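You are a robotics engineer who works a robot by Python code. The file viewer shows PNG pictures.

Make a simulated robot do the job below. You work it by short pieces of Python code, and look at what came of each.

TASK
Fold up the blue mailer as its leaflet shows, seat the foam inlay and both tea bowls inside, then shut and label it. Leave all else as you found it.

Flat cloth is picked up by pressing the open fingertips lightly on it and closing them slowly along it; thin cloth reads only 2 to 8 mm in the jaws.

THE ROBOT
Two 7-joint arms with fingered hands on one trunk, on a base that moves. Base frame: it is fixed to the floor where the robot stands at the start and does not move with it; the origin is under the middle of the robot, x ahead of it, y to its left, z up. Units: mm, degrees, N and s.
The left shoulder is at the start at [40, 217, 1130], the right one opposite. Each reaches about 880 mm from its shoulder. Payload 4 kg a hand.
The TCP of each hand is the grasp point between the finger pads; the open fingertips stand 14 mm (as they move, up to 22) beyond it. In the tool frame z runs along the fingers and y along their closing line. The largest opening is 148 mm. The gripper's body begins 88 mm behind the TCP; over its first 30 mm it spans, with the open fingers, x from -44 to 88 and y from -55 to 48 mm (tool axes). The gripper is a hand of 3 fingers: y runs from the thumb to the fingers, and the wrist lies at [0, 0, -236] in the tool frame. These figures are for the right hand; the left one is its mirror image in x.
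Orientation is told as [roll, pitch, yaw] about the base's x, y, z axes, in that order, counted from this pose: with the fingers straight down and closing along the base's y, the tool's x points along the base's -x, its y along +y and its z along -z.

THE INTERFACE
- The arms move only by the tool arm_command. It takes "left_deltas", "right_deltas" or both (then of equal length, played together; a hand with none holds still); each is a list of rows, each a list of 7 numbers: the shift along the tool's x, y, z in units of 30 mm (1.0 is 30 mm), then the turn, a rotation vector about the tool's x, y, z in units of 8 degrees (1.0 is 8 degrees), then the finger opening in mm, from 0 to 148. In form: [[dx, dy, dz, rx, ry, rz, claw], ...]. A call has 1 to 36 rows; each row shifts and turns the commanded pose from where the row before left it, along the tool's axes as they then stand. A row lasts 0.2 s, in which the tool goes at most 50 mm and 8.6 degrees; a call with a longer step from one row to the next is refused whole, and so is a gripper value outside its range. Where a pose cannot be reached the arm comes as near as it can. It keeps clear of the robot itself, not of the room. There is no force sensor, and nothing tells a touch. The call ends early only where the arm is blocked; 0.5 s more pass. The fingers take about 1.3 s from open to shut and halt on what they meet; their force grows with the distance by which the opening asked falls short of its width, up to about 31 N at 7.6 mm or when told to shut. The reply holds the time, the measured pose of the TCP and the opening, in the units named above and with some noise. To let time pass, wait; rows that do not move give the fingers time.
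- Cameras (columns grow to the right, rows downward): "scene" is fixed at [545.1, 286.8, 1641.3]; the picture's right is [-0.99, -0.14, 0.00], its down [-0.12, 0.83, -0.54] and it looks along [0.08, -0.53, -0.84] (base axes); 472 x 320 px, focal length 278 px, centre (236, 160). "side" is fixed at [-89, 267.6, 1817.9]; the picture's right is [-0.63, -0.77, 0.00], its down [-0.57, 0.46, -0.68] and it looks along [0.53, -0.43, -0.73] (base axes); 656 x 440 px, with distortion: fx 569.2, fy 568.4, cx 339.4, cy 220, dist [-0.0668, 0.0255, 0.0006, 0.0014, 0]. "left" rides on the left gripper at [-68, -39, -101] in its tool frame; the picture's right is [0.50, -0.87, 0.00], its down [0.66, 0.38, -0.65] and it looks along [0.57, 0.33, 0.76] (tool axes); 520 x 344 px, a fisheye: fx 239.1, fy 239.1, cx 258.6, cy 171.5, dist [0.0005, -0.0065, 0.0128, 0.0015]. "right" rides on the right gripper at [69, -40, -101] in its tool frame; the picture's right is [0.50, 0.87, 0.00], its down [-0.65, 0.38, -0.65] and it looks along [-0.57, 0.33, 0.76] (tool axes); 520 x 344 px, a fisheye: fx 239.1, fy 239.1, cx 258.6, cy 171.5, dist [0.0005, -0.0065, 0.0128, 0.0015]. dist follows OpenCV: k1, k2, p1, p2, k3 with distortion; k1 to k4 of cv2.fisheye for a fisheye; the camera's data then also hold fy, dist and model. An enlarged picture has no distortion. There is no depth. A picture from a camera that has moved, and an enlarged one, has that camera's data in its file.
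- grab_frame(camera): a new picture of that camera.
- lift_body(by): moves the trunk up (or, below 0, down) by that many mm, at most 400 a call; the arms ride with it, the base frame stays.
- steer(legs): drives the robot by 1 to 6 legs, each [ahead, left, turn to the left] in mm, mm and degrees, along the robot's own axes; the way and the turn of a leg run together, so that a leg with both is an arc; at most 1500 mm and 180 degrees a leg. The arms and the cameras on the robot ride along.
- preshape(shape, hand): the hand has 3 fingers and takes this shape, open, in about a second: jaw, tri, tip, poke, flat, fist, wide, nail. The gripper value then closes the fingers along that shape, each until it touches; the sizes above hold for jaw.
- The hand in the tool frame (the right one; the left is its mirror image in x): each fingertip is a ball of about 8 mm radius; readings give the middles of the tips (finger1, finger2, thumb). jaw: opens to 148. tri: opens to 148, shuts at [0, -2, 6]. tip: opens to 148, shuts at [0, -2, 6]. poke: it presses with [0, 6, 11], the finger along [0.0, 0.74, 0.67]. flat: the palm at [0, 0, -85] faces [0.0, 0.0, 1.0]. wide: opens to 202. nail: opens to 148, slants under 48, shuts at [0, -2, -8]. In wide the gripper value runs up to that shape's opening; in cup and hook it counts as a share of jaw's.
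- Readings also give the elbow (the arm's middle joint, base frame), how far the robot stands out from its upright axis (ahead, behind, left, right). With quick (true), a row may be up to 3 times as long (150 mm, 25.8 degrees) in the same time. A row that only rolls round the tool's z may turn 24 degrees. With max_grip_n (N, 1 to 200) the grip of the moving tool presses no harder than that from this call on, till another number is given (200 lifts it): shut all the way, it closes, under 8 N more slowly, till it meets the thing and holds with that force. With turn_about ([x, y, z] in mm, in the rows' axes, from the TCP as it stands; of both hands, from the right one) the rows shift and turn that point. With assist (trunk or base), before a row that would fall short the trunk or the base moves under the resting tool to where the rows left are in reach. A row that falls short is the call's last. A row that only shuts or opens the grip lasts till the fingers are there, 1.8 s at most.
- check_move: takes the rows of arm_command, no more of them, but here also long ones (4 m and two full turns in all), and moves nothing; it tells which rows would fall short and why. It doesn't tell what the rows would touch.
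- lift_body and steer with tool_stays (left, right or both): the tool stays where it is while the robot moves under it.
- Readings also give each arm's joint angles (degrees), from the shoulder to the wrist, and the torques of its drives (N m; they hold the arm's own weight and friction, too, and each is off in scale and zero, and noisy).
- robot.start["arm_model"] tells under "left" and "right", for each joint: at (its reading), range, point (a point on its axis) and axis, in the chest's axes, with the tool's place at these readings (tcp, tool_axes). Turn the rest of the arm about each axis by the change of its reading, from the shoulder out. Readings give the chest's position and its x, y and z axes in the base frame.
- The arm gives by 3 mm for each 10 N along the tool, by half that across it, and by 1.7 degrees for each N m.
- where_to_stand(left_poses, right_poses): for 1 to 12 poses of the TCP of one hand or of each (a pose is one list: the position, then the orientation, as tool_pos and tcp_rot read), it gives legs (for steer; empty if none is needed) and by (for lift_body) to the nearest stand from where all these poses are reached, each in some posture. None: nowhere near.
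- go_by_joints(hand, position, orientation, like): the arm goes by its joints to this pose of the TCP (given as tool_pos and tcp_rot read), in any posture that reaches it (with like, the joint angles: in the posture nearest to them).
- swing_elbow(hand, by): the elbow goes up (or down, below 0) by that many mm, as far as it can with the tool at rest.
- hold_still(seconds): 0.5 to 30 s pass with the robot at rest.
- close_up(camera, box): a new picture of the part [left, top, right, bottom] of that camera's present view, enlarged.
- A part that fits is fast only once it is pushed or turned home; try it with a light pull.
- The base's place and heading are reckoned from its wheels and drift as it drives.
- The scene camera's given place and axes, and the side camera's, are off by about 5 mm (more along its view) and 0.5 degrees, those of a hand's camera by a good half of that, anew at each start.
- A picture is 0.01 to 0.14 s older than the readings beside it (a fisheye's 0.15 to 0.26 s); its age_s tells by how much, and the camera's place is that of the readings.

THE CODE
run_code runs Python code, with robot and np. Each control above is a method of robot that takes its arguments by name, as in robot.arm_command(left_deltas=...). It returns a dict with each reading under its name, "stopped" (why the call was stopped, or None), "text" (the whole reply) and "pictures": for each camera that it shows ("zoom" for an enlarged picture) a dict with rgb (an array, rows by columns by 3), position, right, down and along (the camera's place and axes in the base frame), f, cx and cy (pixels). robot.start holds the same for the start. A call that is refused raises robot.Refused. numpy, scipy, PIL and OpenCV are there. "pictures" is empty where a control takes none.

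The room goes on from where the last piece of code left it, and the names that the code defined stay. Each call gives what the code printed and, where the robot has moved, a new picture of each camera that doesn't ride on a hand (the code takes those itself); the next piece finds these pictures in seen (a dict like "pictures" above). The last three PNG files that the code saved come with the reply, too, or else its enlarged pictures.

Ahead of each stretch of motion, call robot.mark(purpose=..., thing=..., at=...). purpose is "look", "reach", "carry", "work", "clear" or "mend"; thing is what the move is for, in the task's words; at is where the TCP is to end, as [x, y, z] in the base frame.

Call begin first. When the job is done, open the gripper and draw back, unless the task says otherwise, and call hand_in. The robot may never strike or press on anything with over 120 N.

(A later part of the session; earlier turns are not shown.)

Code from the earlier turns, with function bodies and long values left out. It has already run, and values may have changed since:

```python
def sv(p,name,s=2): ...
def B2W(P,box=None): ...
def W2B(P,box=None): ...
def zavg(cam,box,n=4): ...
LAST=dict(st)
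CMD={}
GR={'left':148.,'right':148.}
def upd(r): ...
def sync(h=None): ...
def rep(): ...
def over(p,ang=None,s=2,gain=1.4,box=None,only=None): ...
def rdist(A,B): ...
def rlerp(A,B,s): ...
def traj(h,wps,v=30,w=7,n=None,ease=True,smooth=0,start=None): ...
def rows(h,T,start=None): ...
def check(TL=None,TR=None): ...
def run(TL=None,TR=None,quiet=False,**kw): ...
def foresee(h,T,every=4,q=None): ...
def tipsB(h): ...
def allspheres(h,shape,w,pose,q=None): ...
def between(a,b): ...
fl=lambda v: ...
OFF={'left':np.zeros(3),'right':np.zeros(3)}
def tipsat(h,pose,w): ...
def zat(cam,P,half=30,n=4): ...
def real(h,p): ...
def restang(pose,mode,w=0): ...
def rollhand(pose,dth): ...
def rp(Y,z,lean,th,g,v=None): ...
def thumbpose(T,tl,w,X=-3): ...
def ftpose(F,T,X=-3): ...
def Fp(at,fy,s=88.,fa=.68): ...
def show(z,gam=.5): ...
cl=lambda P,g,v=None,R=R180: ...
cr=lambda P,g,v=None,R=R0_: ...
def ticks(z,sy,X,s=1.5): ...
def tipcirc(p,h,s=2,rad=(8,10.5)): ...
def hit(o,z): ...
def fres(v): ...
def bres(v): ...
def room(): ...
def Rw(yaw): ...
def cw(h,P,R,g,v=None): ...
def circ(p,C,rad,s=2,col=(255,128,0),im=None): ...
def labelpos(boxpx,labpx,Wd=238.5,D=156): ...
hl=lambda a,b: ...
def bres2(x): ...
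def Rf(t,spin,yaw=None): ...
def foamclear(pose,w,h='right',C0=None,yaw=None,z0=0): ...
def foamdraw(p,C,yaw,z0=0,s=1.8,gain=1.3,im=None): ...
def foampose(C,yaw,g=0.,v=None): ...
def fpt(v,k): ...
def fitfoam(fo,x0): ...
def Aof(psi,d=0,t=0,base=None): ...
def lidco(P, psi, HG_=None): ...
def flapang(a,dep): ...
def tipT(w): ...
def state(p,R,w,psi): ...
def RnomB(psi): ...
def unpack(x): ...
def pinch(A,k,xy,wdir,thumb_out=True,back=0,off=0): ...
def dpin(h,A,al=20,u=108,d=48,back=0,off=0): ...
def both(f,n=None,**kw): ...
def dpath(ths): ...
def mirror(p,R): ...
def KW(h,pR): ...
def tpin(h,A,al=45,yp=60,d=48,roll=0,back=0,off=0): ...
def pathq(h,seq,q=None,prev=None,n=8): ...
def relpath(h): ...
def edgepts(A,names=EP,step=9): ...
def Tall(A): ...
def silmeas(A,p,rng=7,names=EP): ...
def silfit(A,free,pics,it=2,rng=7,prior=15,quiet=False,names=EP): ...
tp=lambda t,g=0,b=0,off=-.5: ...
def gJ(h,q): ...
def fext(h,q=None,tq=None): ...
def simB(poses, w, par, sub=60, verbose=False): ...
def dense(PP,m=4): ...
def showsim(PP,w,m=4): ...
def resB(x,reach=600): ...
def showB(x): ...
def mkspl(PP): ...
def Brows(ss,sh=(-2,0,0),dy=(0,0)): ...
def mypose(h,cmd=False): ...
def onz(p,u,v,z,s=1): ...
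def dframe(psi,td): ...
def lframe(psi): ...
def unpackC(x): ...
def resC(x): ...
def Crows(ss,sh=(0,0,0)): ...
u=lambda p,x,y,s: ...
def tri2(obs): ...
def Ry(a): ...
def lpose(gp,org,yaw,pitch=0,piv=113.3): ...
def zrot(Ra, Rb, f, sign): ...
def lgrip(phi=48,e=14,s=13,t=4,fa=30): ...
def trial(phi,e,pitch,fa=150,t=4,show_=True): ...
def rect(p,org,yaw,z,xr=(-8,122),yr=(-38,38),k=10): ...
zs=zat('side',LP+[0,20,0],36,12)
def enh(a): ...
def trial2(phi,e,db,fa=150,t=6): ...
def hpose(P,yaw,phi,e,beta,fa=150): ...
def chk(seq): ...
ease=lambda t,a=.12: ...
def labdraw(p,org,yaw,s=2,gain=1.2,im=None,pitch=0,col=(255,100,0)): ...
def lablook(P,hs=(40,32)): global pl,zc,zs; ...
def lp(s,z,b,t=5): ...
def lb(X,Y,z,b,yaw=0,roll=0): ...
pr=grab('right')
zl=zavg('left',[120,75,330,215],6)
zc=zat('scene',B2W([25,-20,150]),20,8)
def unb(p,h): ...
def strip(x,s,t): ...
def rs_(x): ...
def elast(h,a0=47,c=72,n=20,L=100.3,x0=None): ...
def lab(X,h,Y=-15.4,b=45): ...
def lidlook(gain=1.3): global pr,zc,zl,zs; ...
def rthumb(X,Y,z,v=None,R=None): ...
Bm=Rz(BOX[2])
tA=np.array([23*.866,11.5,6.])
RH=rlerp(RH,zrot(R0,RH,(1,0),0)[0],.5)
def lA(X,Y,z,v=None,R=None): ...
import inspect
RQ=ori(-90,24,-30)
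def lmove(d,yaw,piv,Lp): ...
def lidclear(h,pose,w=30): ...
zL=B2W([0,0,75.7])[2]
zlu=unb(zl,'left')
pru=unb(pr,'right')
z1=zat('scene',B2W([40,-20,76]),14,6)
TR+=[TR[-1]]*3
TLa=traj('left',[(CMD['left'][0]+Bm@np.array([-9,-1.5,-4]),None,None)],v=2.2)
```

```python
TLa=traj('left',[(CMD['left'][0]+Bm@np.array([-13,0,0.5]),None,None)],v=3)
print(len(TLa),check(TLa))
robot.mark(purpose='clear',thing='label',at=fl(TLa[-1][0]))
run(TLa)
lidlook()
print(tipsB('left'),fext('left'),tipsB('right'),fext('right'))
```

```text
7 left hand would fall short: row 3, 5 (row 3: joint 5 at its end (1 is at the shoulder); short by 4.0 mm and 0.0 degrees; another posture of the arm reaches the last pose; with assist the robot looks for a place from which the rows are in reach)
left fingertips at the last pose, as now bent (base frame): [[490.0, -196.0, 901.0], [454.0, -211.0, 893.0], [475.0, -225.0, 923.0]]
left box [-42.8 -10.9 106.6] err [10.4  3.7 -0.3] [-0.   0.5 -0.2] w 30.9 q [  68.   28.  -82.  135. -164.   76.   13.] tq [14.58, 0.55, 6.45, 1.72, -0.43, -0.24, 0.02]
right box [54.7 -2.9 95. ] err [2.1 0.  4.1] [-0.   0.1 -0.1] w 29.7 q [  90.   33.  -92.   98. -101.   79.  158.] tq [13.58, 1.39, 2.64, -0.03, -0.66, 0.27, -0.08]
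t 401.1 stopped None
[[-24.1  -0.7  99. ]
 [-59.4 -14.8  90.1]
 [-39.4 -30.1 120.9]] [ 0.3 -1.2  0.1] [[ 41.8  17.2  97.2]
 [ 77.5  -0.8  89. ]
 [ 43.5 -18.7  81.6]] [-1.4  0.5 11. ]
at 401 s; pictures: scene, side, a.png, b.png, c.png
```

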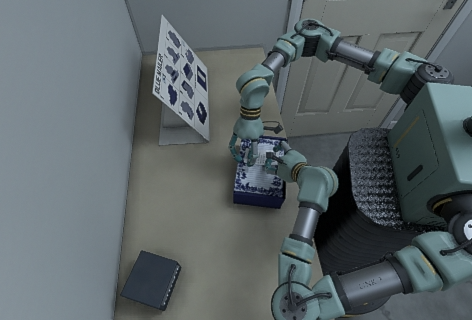

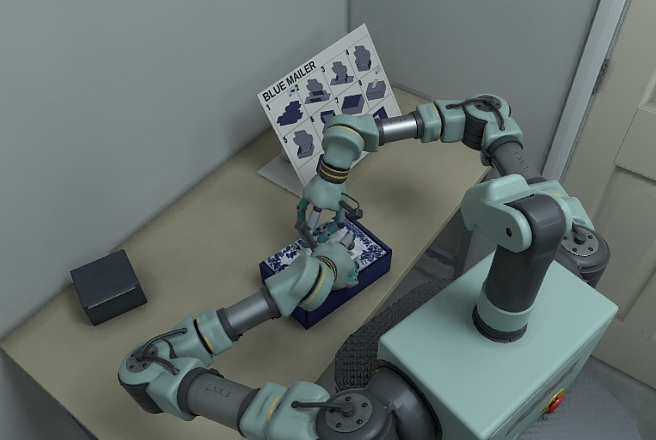

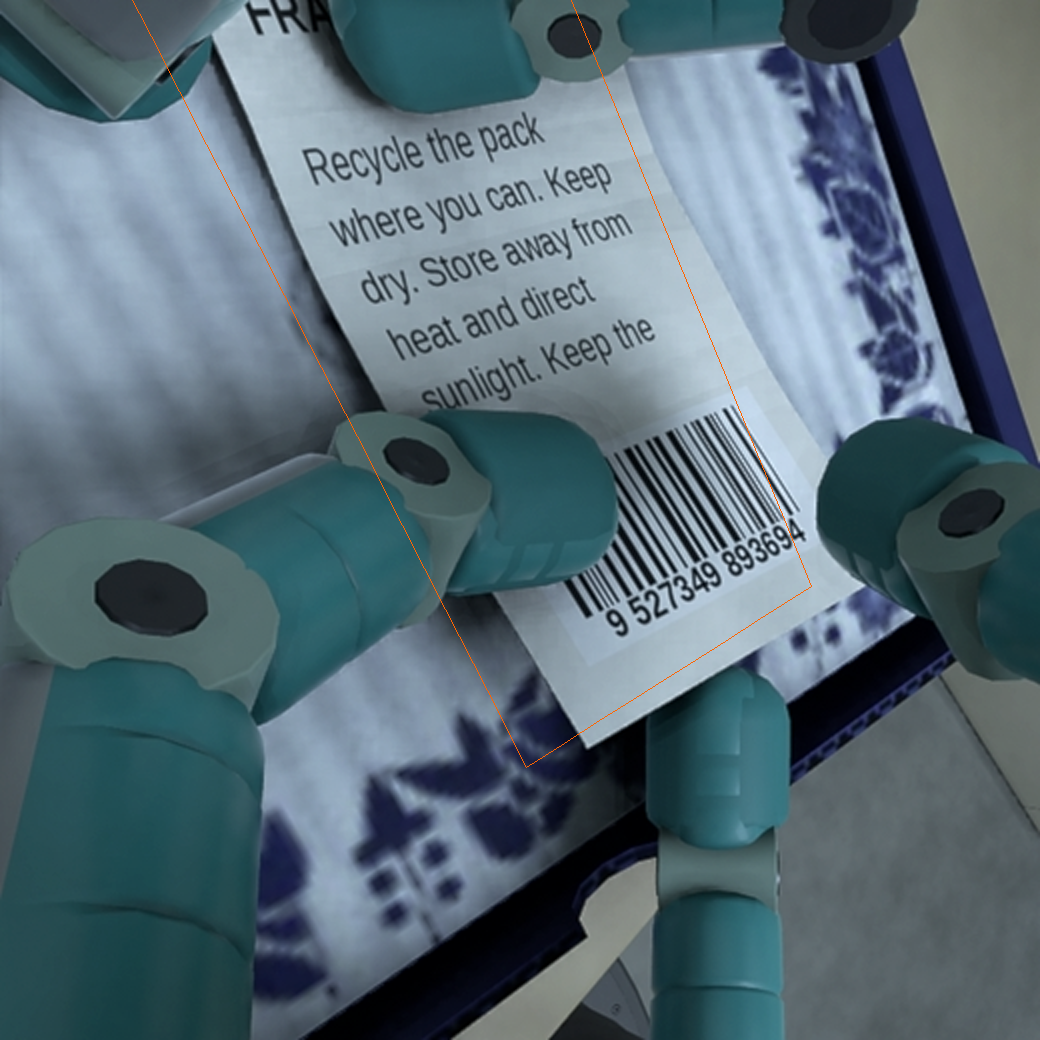

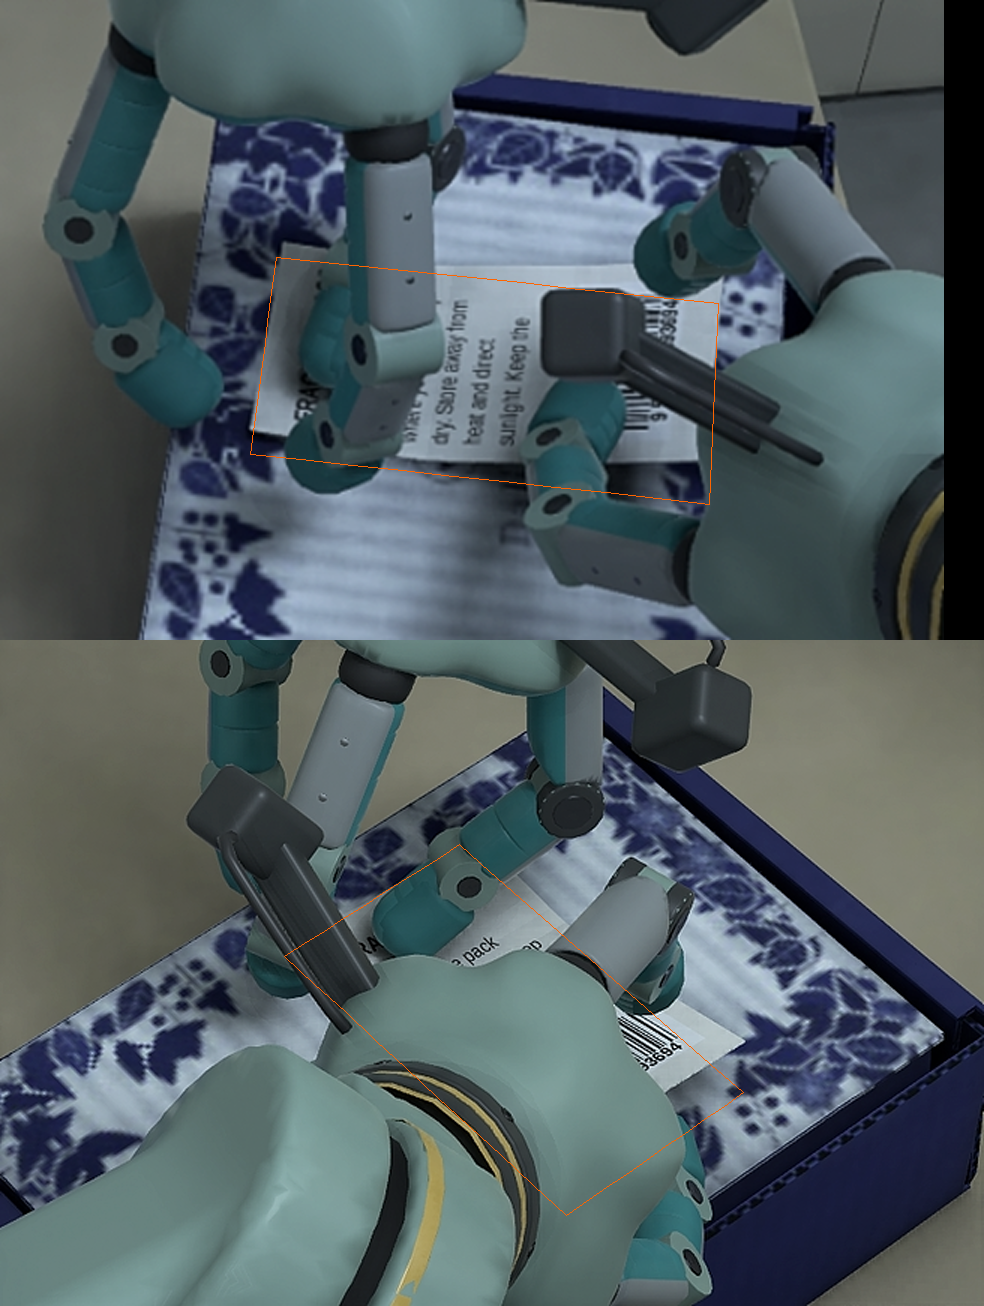

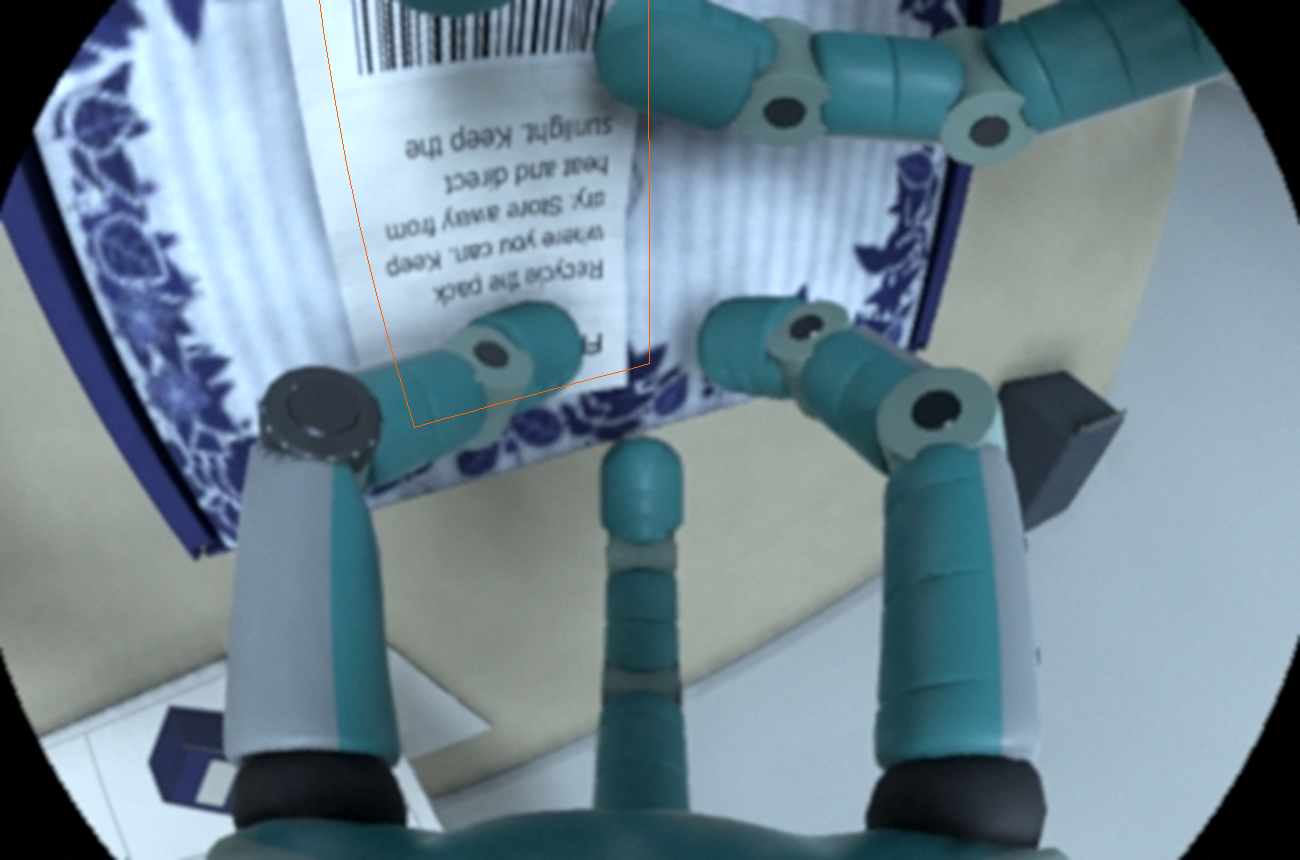

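```python
print(LAST['text'][:700])
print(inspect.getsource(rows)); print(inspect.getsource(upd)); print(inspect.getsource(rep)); print(OFF)
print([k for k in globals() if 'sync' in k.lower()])
print(np.round(RH,2)); print(np.round(CMD['left'][1],2), rdist(RH,CMD['left'][1]))
```

```text
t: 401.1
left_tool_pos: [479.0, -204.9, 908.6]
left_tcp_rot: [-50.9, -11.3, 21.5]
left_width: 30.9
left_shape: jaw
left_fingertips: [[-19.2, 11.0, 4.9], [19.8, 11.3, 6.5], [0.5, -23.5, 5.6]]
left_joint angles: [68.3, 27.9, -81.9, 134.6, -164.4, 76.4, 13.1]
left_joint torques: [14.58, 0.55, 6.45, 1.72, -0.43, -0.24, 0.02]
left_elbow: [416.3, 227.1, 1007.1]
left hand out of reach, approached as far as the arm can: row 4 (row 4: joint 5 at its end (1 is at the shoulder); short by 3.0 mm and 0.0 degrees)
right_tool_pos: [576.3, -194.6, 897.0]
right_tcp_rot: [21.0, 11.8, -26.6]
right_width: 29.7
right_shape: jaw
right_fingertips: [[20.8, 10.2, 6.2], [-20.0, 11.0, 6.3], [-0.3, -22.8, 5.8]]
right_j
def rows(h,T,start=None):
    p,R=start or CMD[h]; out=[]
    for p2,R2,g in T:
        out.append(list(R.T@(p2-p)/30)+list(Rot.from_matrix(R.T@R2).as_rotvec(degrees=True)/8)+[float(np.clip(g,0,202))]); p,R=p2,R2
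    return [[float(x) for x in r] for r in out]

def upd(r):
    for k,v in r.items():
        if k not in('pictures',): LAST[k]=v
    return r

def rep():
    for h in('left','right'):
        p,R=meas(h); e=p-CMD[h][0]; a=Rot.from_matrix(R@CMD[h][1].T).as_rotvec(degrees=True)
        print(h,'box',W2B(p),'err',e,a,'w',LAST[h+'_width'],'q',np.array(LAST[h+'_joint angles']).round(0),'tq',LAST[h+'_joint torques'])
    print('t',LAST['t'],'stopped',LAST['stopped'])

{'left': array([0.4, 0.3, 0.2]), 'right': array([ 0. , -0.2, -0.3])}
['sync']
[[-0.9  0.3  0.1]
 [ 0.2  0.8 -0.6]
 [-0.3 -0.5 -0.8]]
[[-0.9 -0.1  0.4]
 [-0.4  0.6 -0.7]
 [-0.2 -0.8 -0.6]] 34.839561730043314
at 401 s; pictures: none, as the robot has not moved
```

```python
sync('left') if len(inspect.signature(sync).parameters) else None
print(CMD['left'][0],W2B(real('left',CMD['left'][0])),GR)
Lp=(real('left',CMD['left'][0]),CMD['left'][1]); print(tipsat('left',Lp,30),tA, W2B(Lp[0]+Lp[1]@tA))
R1=rlerp(Lp[1],RH,.25); R2=rlerp(Lp[1],RH,.5)
TL=traj('left',[lA(-74,-10,91,v=4,R=R1),lA(-76,8,104,v=12,R=R2),lA(-58,52,110,v=20),lA(-32,84,98,v=20),lA(-28,86,86,v=8),lA(-28,86,78.5,v=3.5)],w=4,smooth=.8)
print(len(TL),check(TL)); foresee('left',TL,2)
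Rp=(real('right',CMD['right'][0]),CMD['right'][1])
for t in TL[::2]:
    pose=(real('left',t[0]),t[1]); print(tipsat('left',pose,30),lidclear('left',pose)[0],between(allspheres('right','jaw',30,Rp),allspheres('left','jaw',30,pose)))
```

```text
[ 479.  -204.9  908.6] [-44.6  -9.4 106.3] {'left': np.float64(30.0), 'right': np.float64(30.0)}
{'Tt': array([-41., -28., 120.]), 'At': array([-62., -13.,  90.]), 'Bt': array([-25.,   1.,  98.]), 'cam': array([-41.,  71., 214.])} [19.9 11.5  6. ] [-61.5 -12.9  89.9]
18 every row is in reach
left fingertips at the last pose, as now bent (base frame): [[531.0, -116.0, 894.0], [494.0, -109.0, 881.0], [501.0, -140.0, 904.0]]
0 [  68.   28.  -81.  134. -163.   76.   11.] 0.0 [ 418.  227. 1005.]
2 [  70.   27.  -81.  134. -159.   76.    7.] 0.1 [ 422.  226. 1014.]
4 [  73.   28.  -82.  133. -152.   75.    1.] 0.0 [ 426.  230. 1032.]
6 [  77.   30.  -82.  132. -142.   72.   -8.] 0.0 [ 428.  241. 1058.]
8 [  81.   32.  -84.  129. -132.   70.  -20.] 0.0 [ 426.  253. 1080.]
10 [  84.   34.  -85.  126. -123.   69.  -32.] 0.0 [ 422.  263. 1097.]
12 [  84.   38.  -86.  122. -118.   67.  -40.] 0.0 [ 410.  284. 1095.]
14 [  82.   39.  -86.  121. -118.   65.  -42.] 0.1 [ 406.  288. 1087.]
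16 [  81.   39.  -87.  121. -119.   65.  -42.] 0.0 [ 405.  288. 1083.]
17 [  81.   39.  -87.  121. -119.   65.  -42.] 0.0 [ 405.  288. 1083.]
{'Tt': array([-42., -29., 120.]), 'At': array([-63., -13.,  90.]), 'Bt': array([-26.,   0.,  98.]), 'cam': array([-41.,  70., 214.])} (5.0, 'At', [-63.0, -13.0, 90.0]) (20.1, 'cam', 'Tm')
{'Tt': array([-50., -30., 120.]), 'At': array([-69., -11.,  91.]), 'Bt': array([-32.,  -1., 100.]), 'cam': array([-44.,  65., 219.])} (5.6, 'At', [-69.0, -11.0, 91.0]) (23.1, 'cam', 'Tm')
{'Tt': array([-58., -26., 124.]), 'At': array([-75.,  -4.,  95.]), 'Bt': array([-37.,   2., 106.]), 'cam': array([-46.,  62., 228.])} (10.5, 'At', [-75.0, -4.0, 95.0]) (28.1, 'cam', 'Tm')
{'Tt': array([-60., -12., 132.]), 'At': array([-74.,  13., 104.]), 'Bt': array([-36.,  14., 116.]), 'cam': array([-41.,  66., 242.])} (19.4, 'At', [-74.0, 13.0, 104.0]) (34.6, 'cam', 'Tm')
{'Tt': array([-56.,   4., 133.]), 'At': array([-66.,  33., 107.]), 'Bt': array([-28.,  29., 119.]), 'cam': array([-32.,  71., 249.])} (22.2, 'At', [-66.0, 33.0, 107.0]) (36.1, 'Am', 'Bm')
{'Tt': array([-50.,  22., 132.]), 'At': array([-56.,  53., 108.]), 'Bt': array([-19.,  45., 121.]), 'cam': array([-21.,  80., 253.])} (23.4, 'At', [-56.0, 53.0, 108.0]) (36.7, 'Am', 'Bd')
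{'Tt': array([-30.,  48., 123.]), 'At': array([-36.,  79.,  99.]), 'Bt': array([  1.,  70., 111.]), 'cam': array([ -1., 104., 244.])} (13.9, 'At', [-36.0, 79.0, 99.0]) (43.5, 'Am', 'Bt')
{'Tt': array([-23.,  54., 110.]), 'At': array([-28.,  86.,  86.]), 'Bt': array([ 8., 77., 99.]), 'cam': array([  6., 110., 231.])} (1.3, 'At', [-28.0, 86.0, 86.0]) (47.5, 'Ad', 'Bt')
{'Tt': array([-22.,  55., 103.]), 'At': array([-28.,  86.,  80.]), 'Bt': array([ 9., 77., 92.]), 'cam': array([  7., 111., 224.])} (-5.3, 'At', [-28.0, 86.0, 80.0]) (48.1, 'Ad', 'Bt')
at 401 s; pictures: scene, side
```

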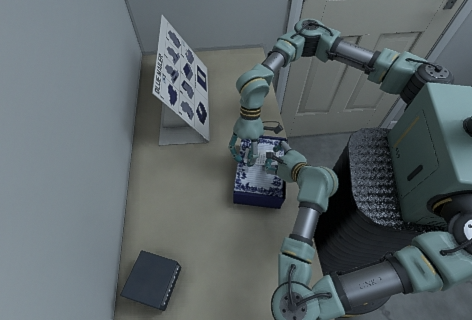

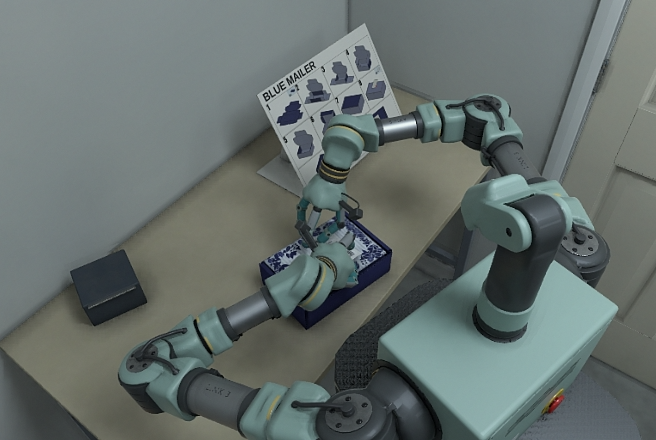

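```python
TLa=traj('left',[lA(-75,-10,91,v=4,R=R1),lA(-77,-4,94,v=6,R=rlerp(Lp[1],RH,.33))],w=3,smooth=.6)
c=check(TLa); print(len(TLa),c)
if 'every row' in c:
    robot.mark(purpose='clear',thing='label',at=fl(TLa[-1][0]))
    run(TLa)
    lidlook()
    print(tipsB('left'),fext('left'),tipsB('right'),fext('right'))
```

```text
7 every row is in reach
left fingertips at the last pose, as now bent (base frame): [[486.0, -192.0, 907.0], [448.0, -200.0, 896.0], [465.0, -221.0, 924.0]]
left box [-57.3  -7.1 111.2] err [ 1.4 -0.4 -0.2] [0.  0.1 0.2] w 30.9 q [  74.   28.  -84.  134. -154.   74.    4.] tq [15.28, 0.15, 6.74, 0.78, -0.24, -0.35, -0.07]
right box [54.6 -3.1 94.9] err [ 2.  -0.2  4. ] [-0.   0.2 -0.1] w 29.5 q [  90.   33.  -92.   97. -101.   79.  158.] tq [13.28, 1.42, 3.42, 0.25, -0.71, 0.08, -0.07]
t 403.0 stopped None
[[-36.9   0.7 105.2]
 [-73.6  -6.4  94. ]
 [-57.6 -27.9 123.4]] [ 0.4 -0.1  0.4] [[ 41.7  17.   97.1]
 [ 77.4  -1.   88.9]
 [ 43.4 -18.9  81.5]] [-2.  -0.2 10.4]
at 403 s; pictures: scene, side, a.png, b.png, c.png
```

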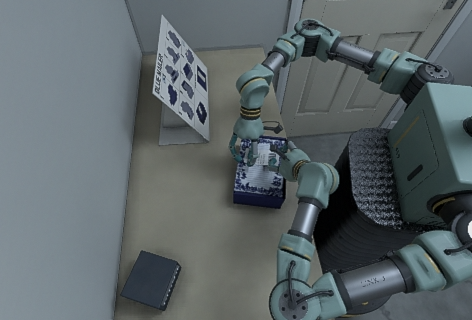

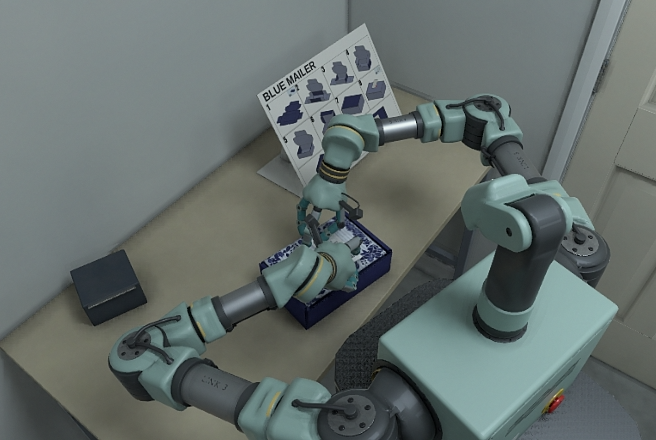

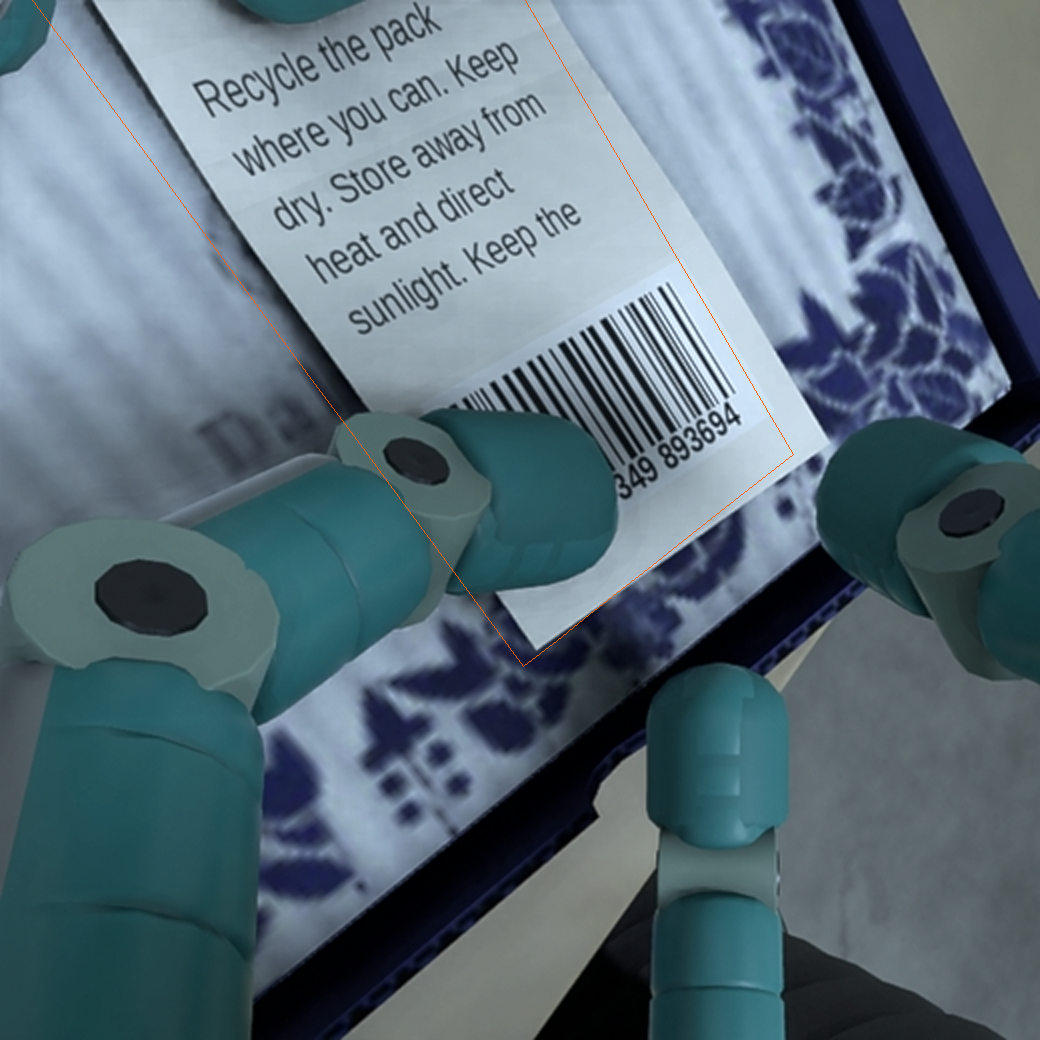

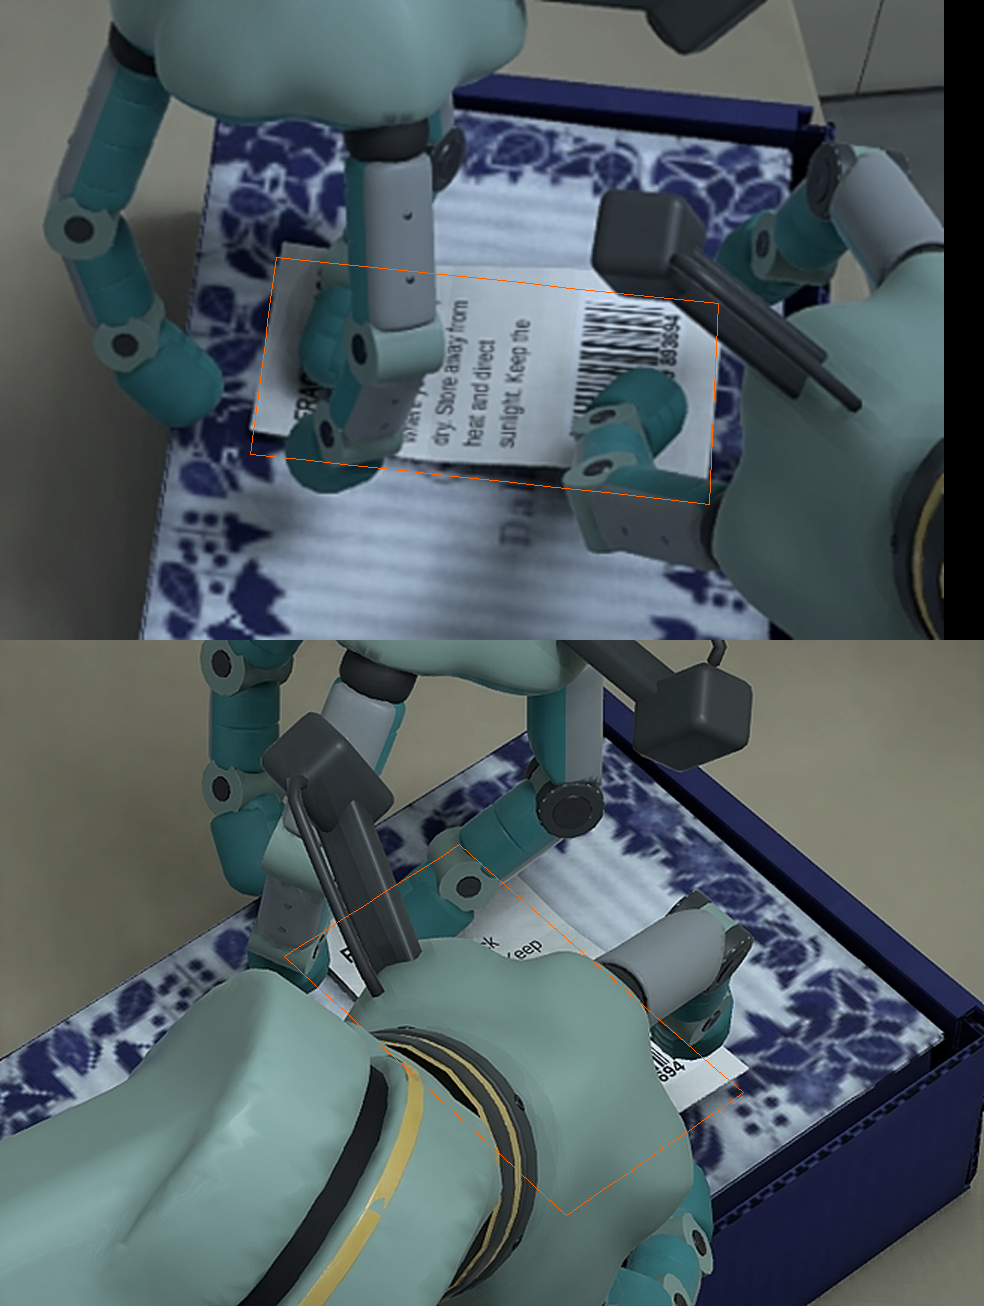

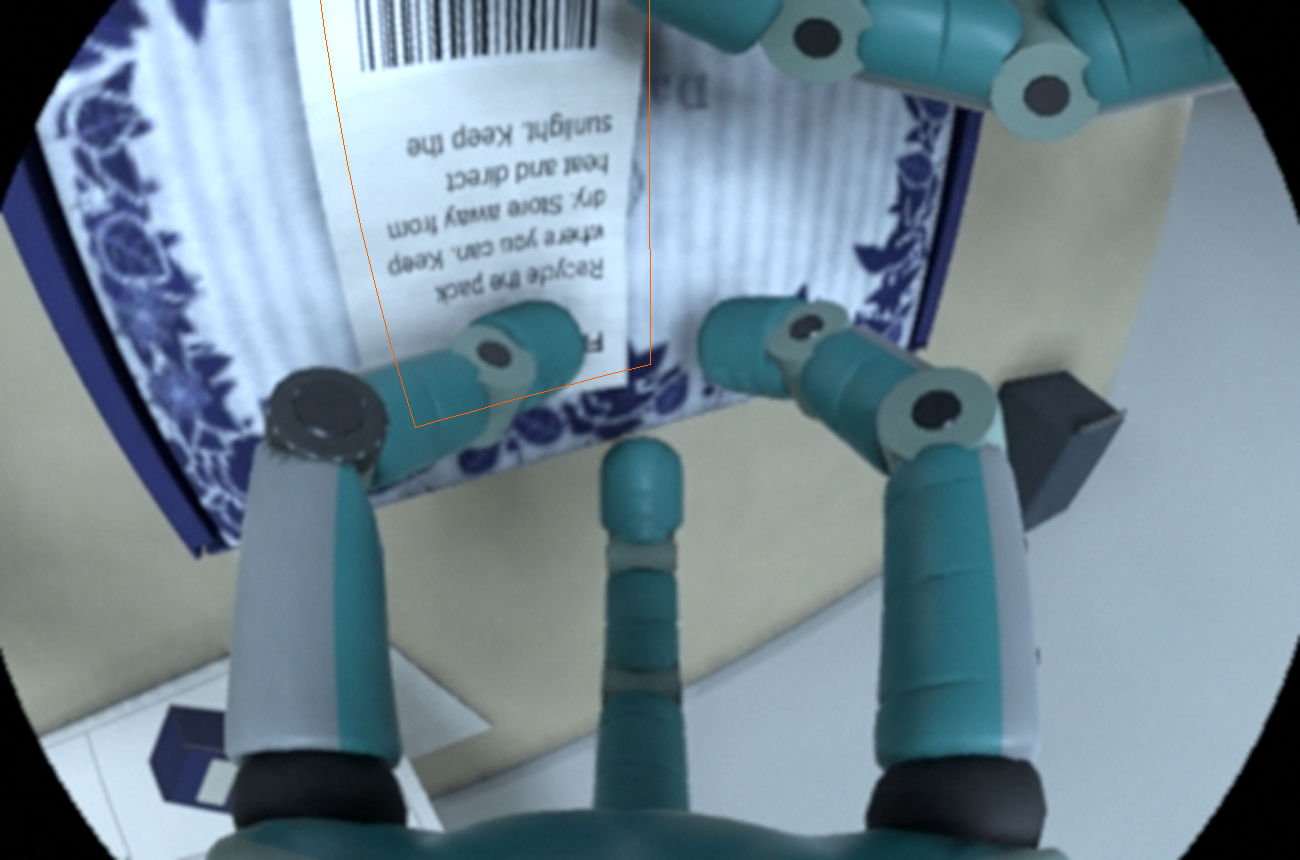

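```python
z1=zavg('left',[90,30,210,150],5); z2=zavg('right',[200,70,290,180],5); z3=zat('scene',B2W([10,-20,76]),20,8)
sv(over(z1,False,1.6,1.4),'a.png',1); sv(over(z2,False,1.6,1.0),'b.png',1); sv(over(z3,False,2,1.6),'c.png',1)
zlu=unb(zl,'left'); pru=unb(pr,'right')
X,e=tri2([u(zlu,829,444,2),u(zs,748,1071-640,1.5)]); print('nearR',W2B(X),e)
for z in (75.7,78,80): print(z,W2B(onz(zlu,537,650,B2W([0,0,z])[2],2)),W2B(onz(zlu,829,444,B2W([0,0,z])[2],2)))
X,e=tri2([u(pru,627,384,2.5),u(zc,249,430,2)]); print('farL',W2B(X),e)
```

```text
nearR [-57.1 -51.5  84.4] 0.1860738670689503
75.7 [-55.9   6.3  75.7] [-59.1 -57.7  75.7]
78 [-55.5   6.9  78. ] [-58.6 -56.2  78. ]
80 [-55.    7.4  80. ] [-58.1 -54.8  80. ]
farL [58.6  2.8 77.3] 0.9845860933676117
at 403 s; pictures: a.png, b.png, c.png
```

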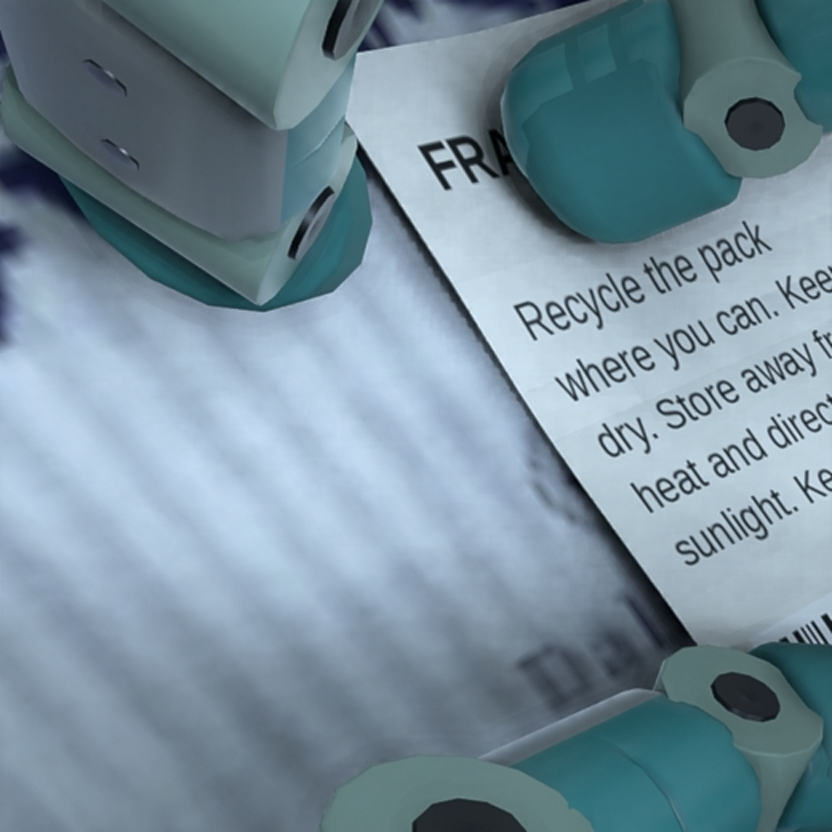

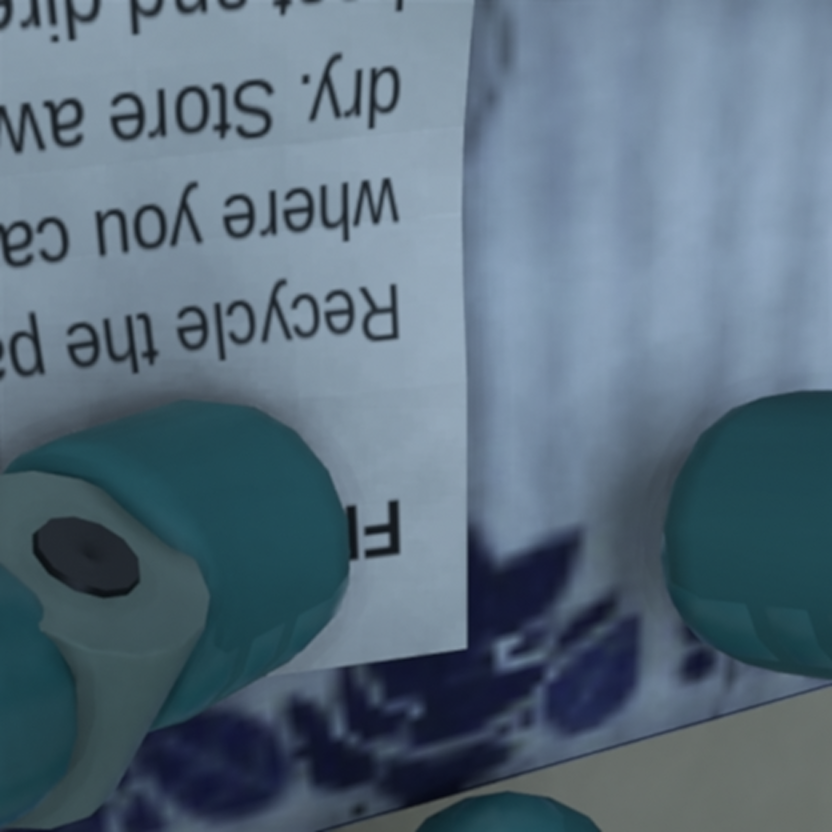

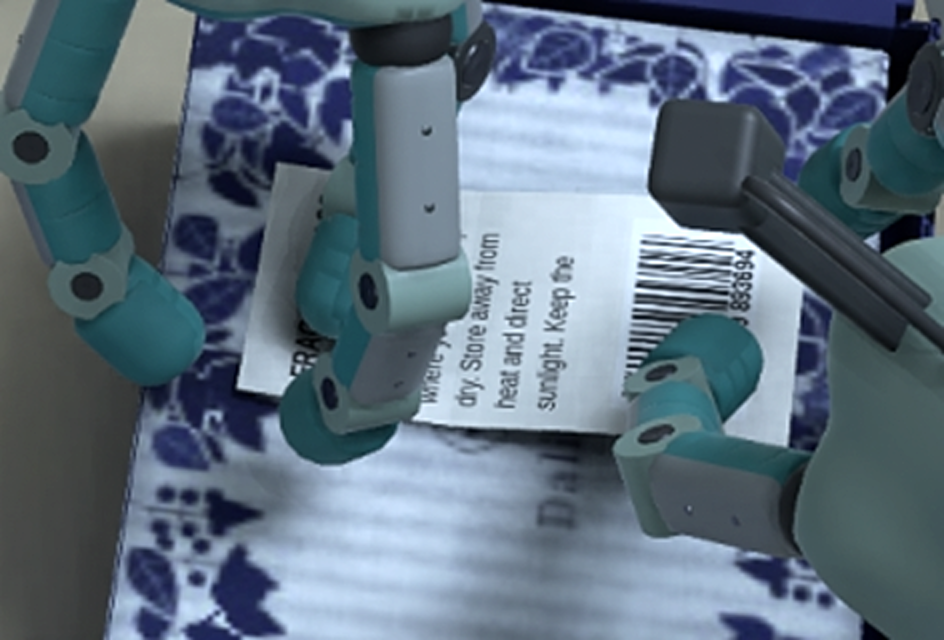

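```python
TL=traj('left',[lA(-72,20,106,v=16,R=rlerp(Lp[1],RH,.6)),lA(-56,56,110,v=20),lA(-32,84,98,v=20),lA(-28,86,86,v=8),lA(-28,86,78.5,v=3.5)],w=5,smooth=.8)
TRw=traj('right',[rthumb(35,-21,79,R=RQ),rthumb(24,-24.5,79,R=RQ)],v=4)
TR=[(CMD['right'][0],CMD['right'][1],30)]*len(TL)+TRw
c=check(TL,TR); print(len(TL),len(TR),c)
Le=(real('left',TL[-1][0]),TL[-1][1])
for X in (24,0,-25,-52):
    w=rthumb(X,-24,83,R=RQ); print(X,between(allspheres('right','jaw',30,(real('right',w[0]),w[1])),allspheres('left','jaw',30,Le)))
if 'every row' in c:
    robot.mark(purpose='work',thing='label',at=fl(TR[-1][0]))
    run(TL,TR)
    lidlook()
    print(tipsB('left'),fext('left'),tipsB('right'),fext('right'))
```

```text
13 20 every row is in reach
left fingertips at the last pose, as now bent (base frame): [[531.0, -116.0, 894.0], [494.0, -108.0, 881.0], [501.0, -139.0, 904.0]]
right fingertips at the last pose, as now bent (base frame): [[547.0, -183.0, 897.0], [582.0, -201.0, 889.0], [549.0, -219.0, 881.0]]
24 (44.9, 'Ad', 'Tt')
0 (30.6, 'Ad', 'Tt')
-25 (26.2, 'Ad', 'Tt')
-52 (35.4, 'Ad', 'Td')
left box [-12.3  75.4  95.7] err [0.5 0.9 0. ] [ 0.3  0.1 -0. ] w 31.2 q [  83.   39.  -88.  122. -119.   64.  -40.] tq [15.23, 0.42, 6.12, -0.18, -0.05, -0.07, -0.05]
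right box [ 38.4 -10.2  95.8] err [0.8 0.6 2.9] [-0.  -0.3 -0. ] w 29.6 q [  91.   36.  -93.  102. -101.   77.  160.] tq [14.08, 1.08, 4.04, 1.53, 0.38, 0.74, 0.0]
t 407.6 stopped None
[[ 10.   76.8  92.2]
 [-24.6  85.5  79.9]
 [-20.6  53.9 102.9]] [-0.4  0.3  2.8] [[ 25.5   9.9  97.9]
 [ 61.3  -8.1  90. ]
 [ 26.7 -25.9  81.6]] [3.  0.8 6.1]
at 408 s; pictures: scene, side, a.png, b.png, c.png
```

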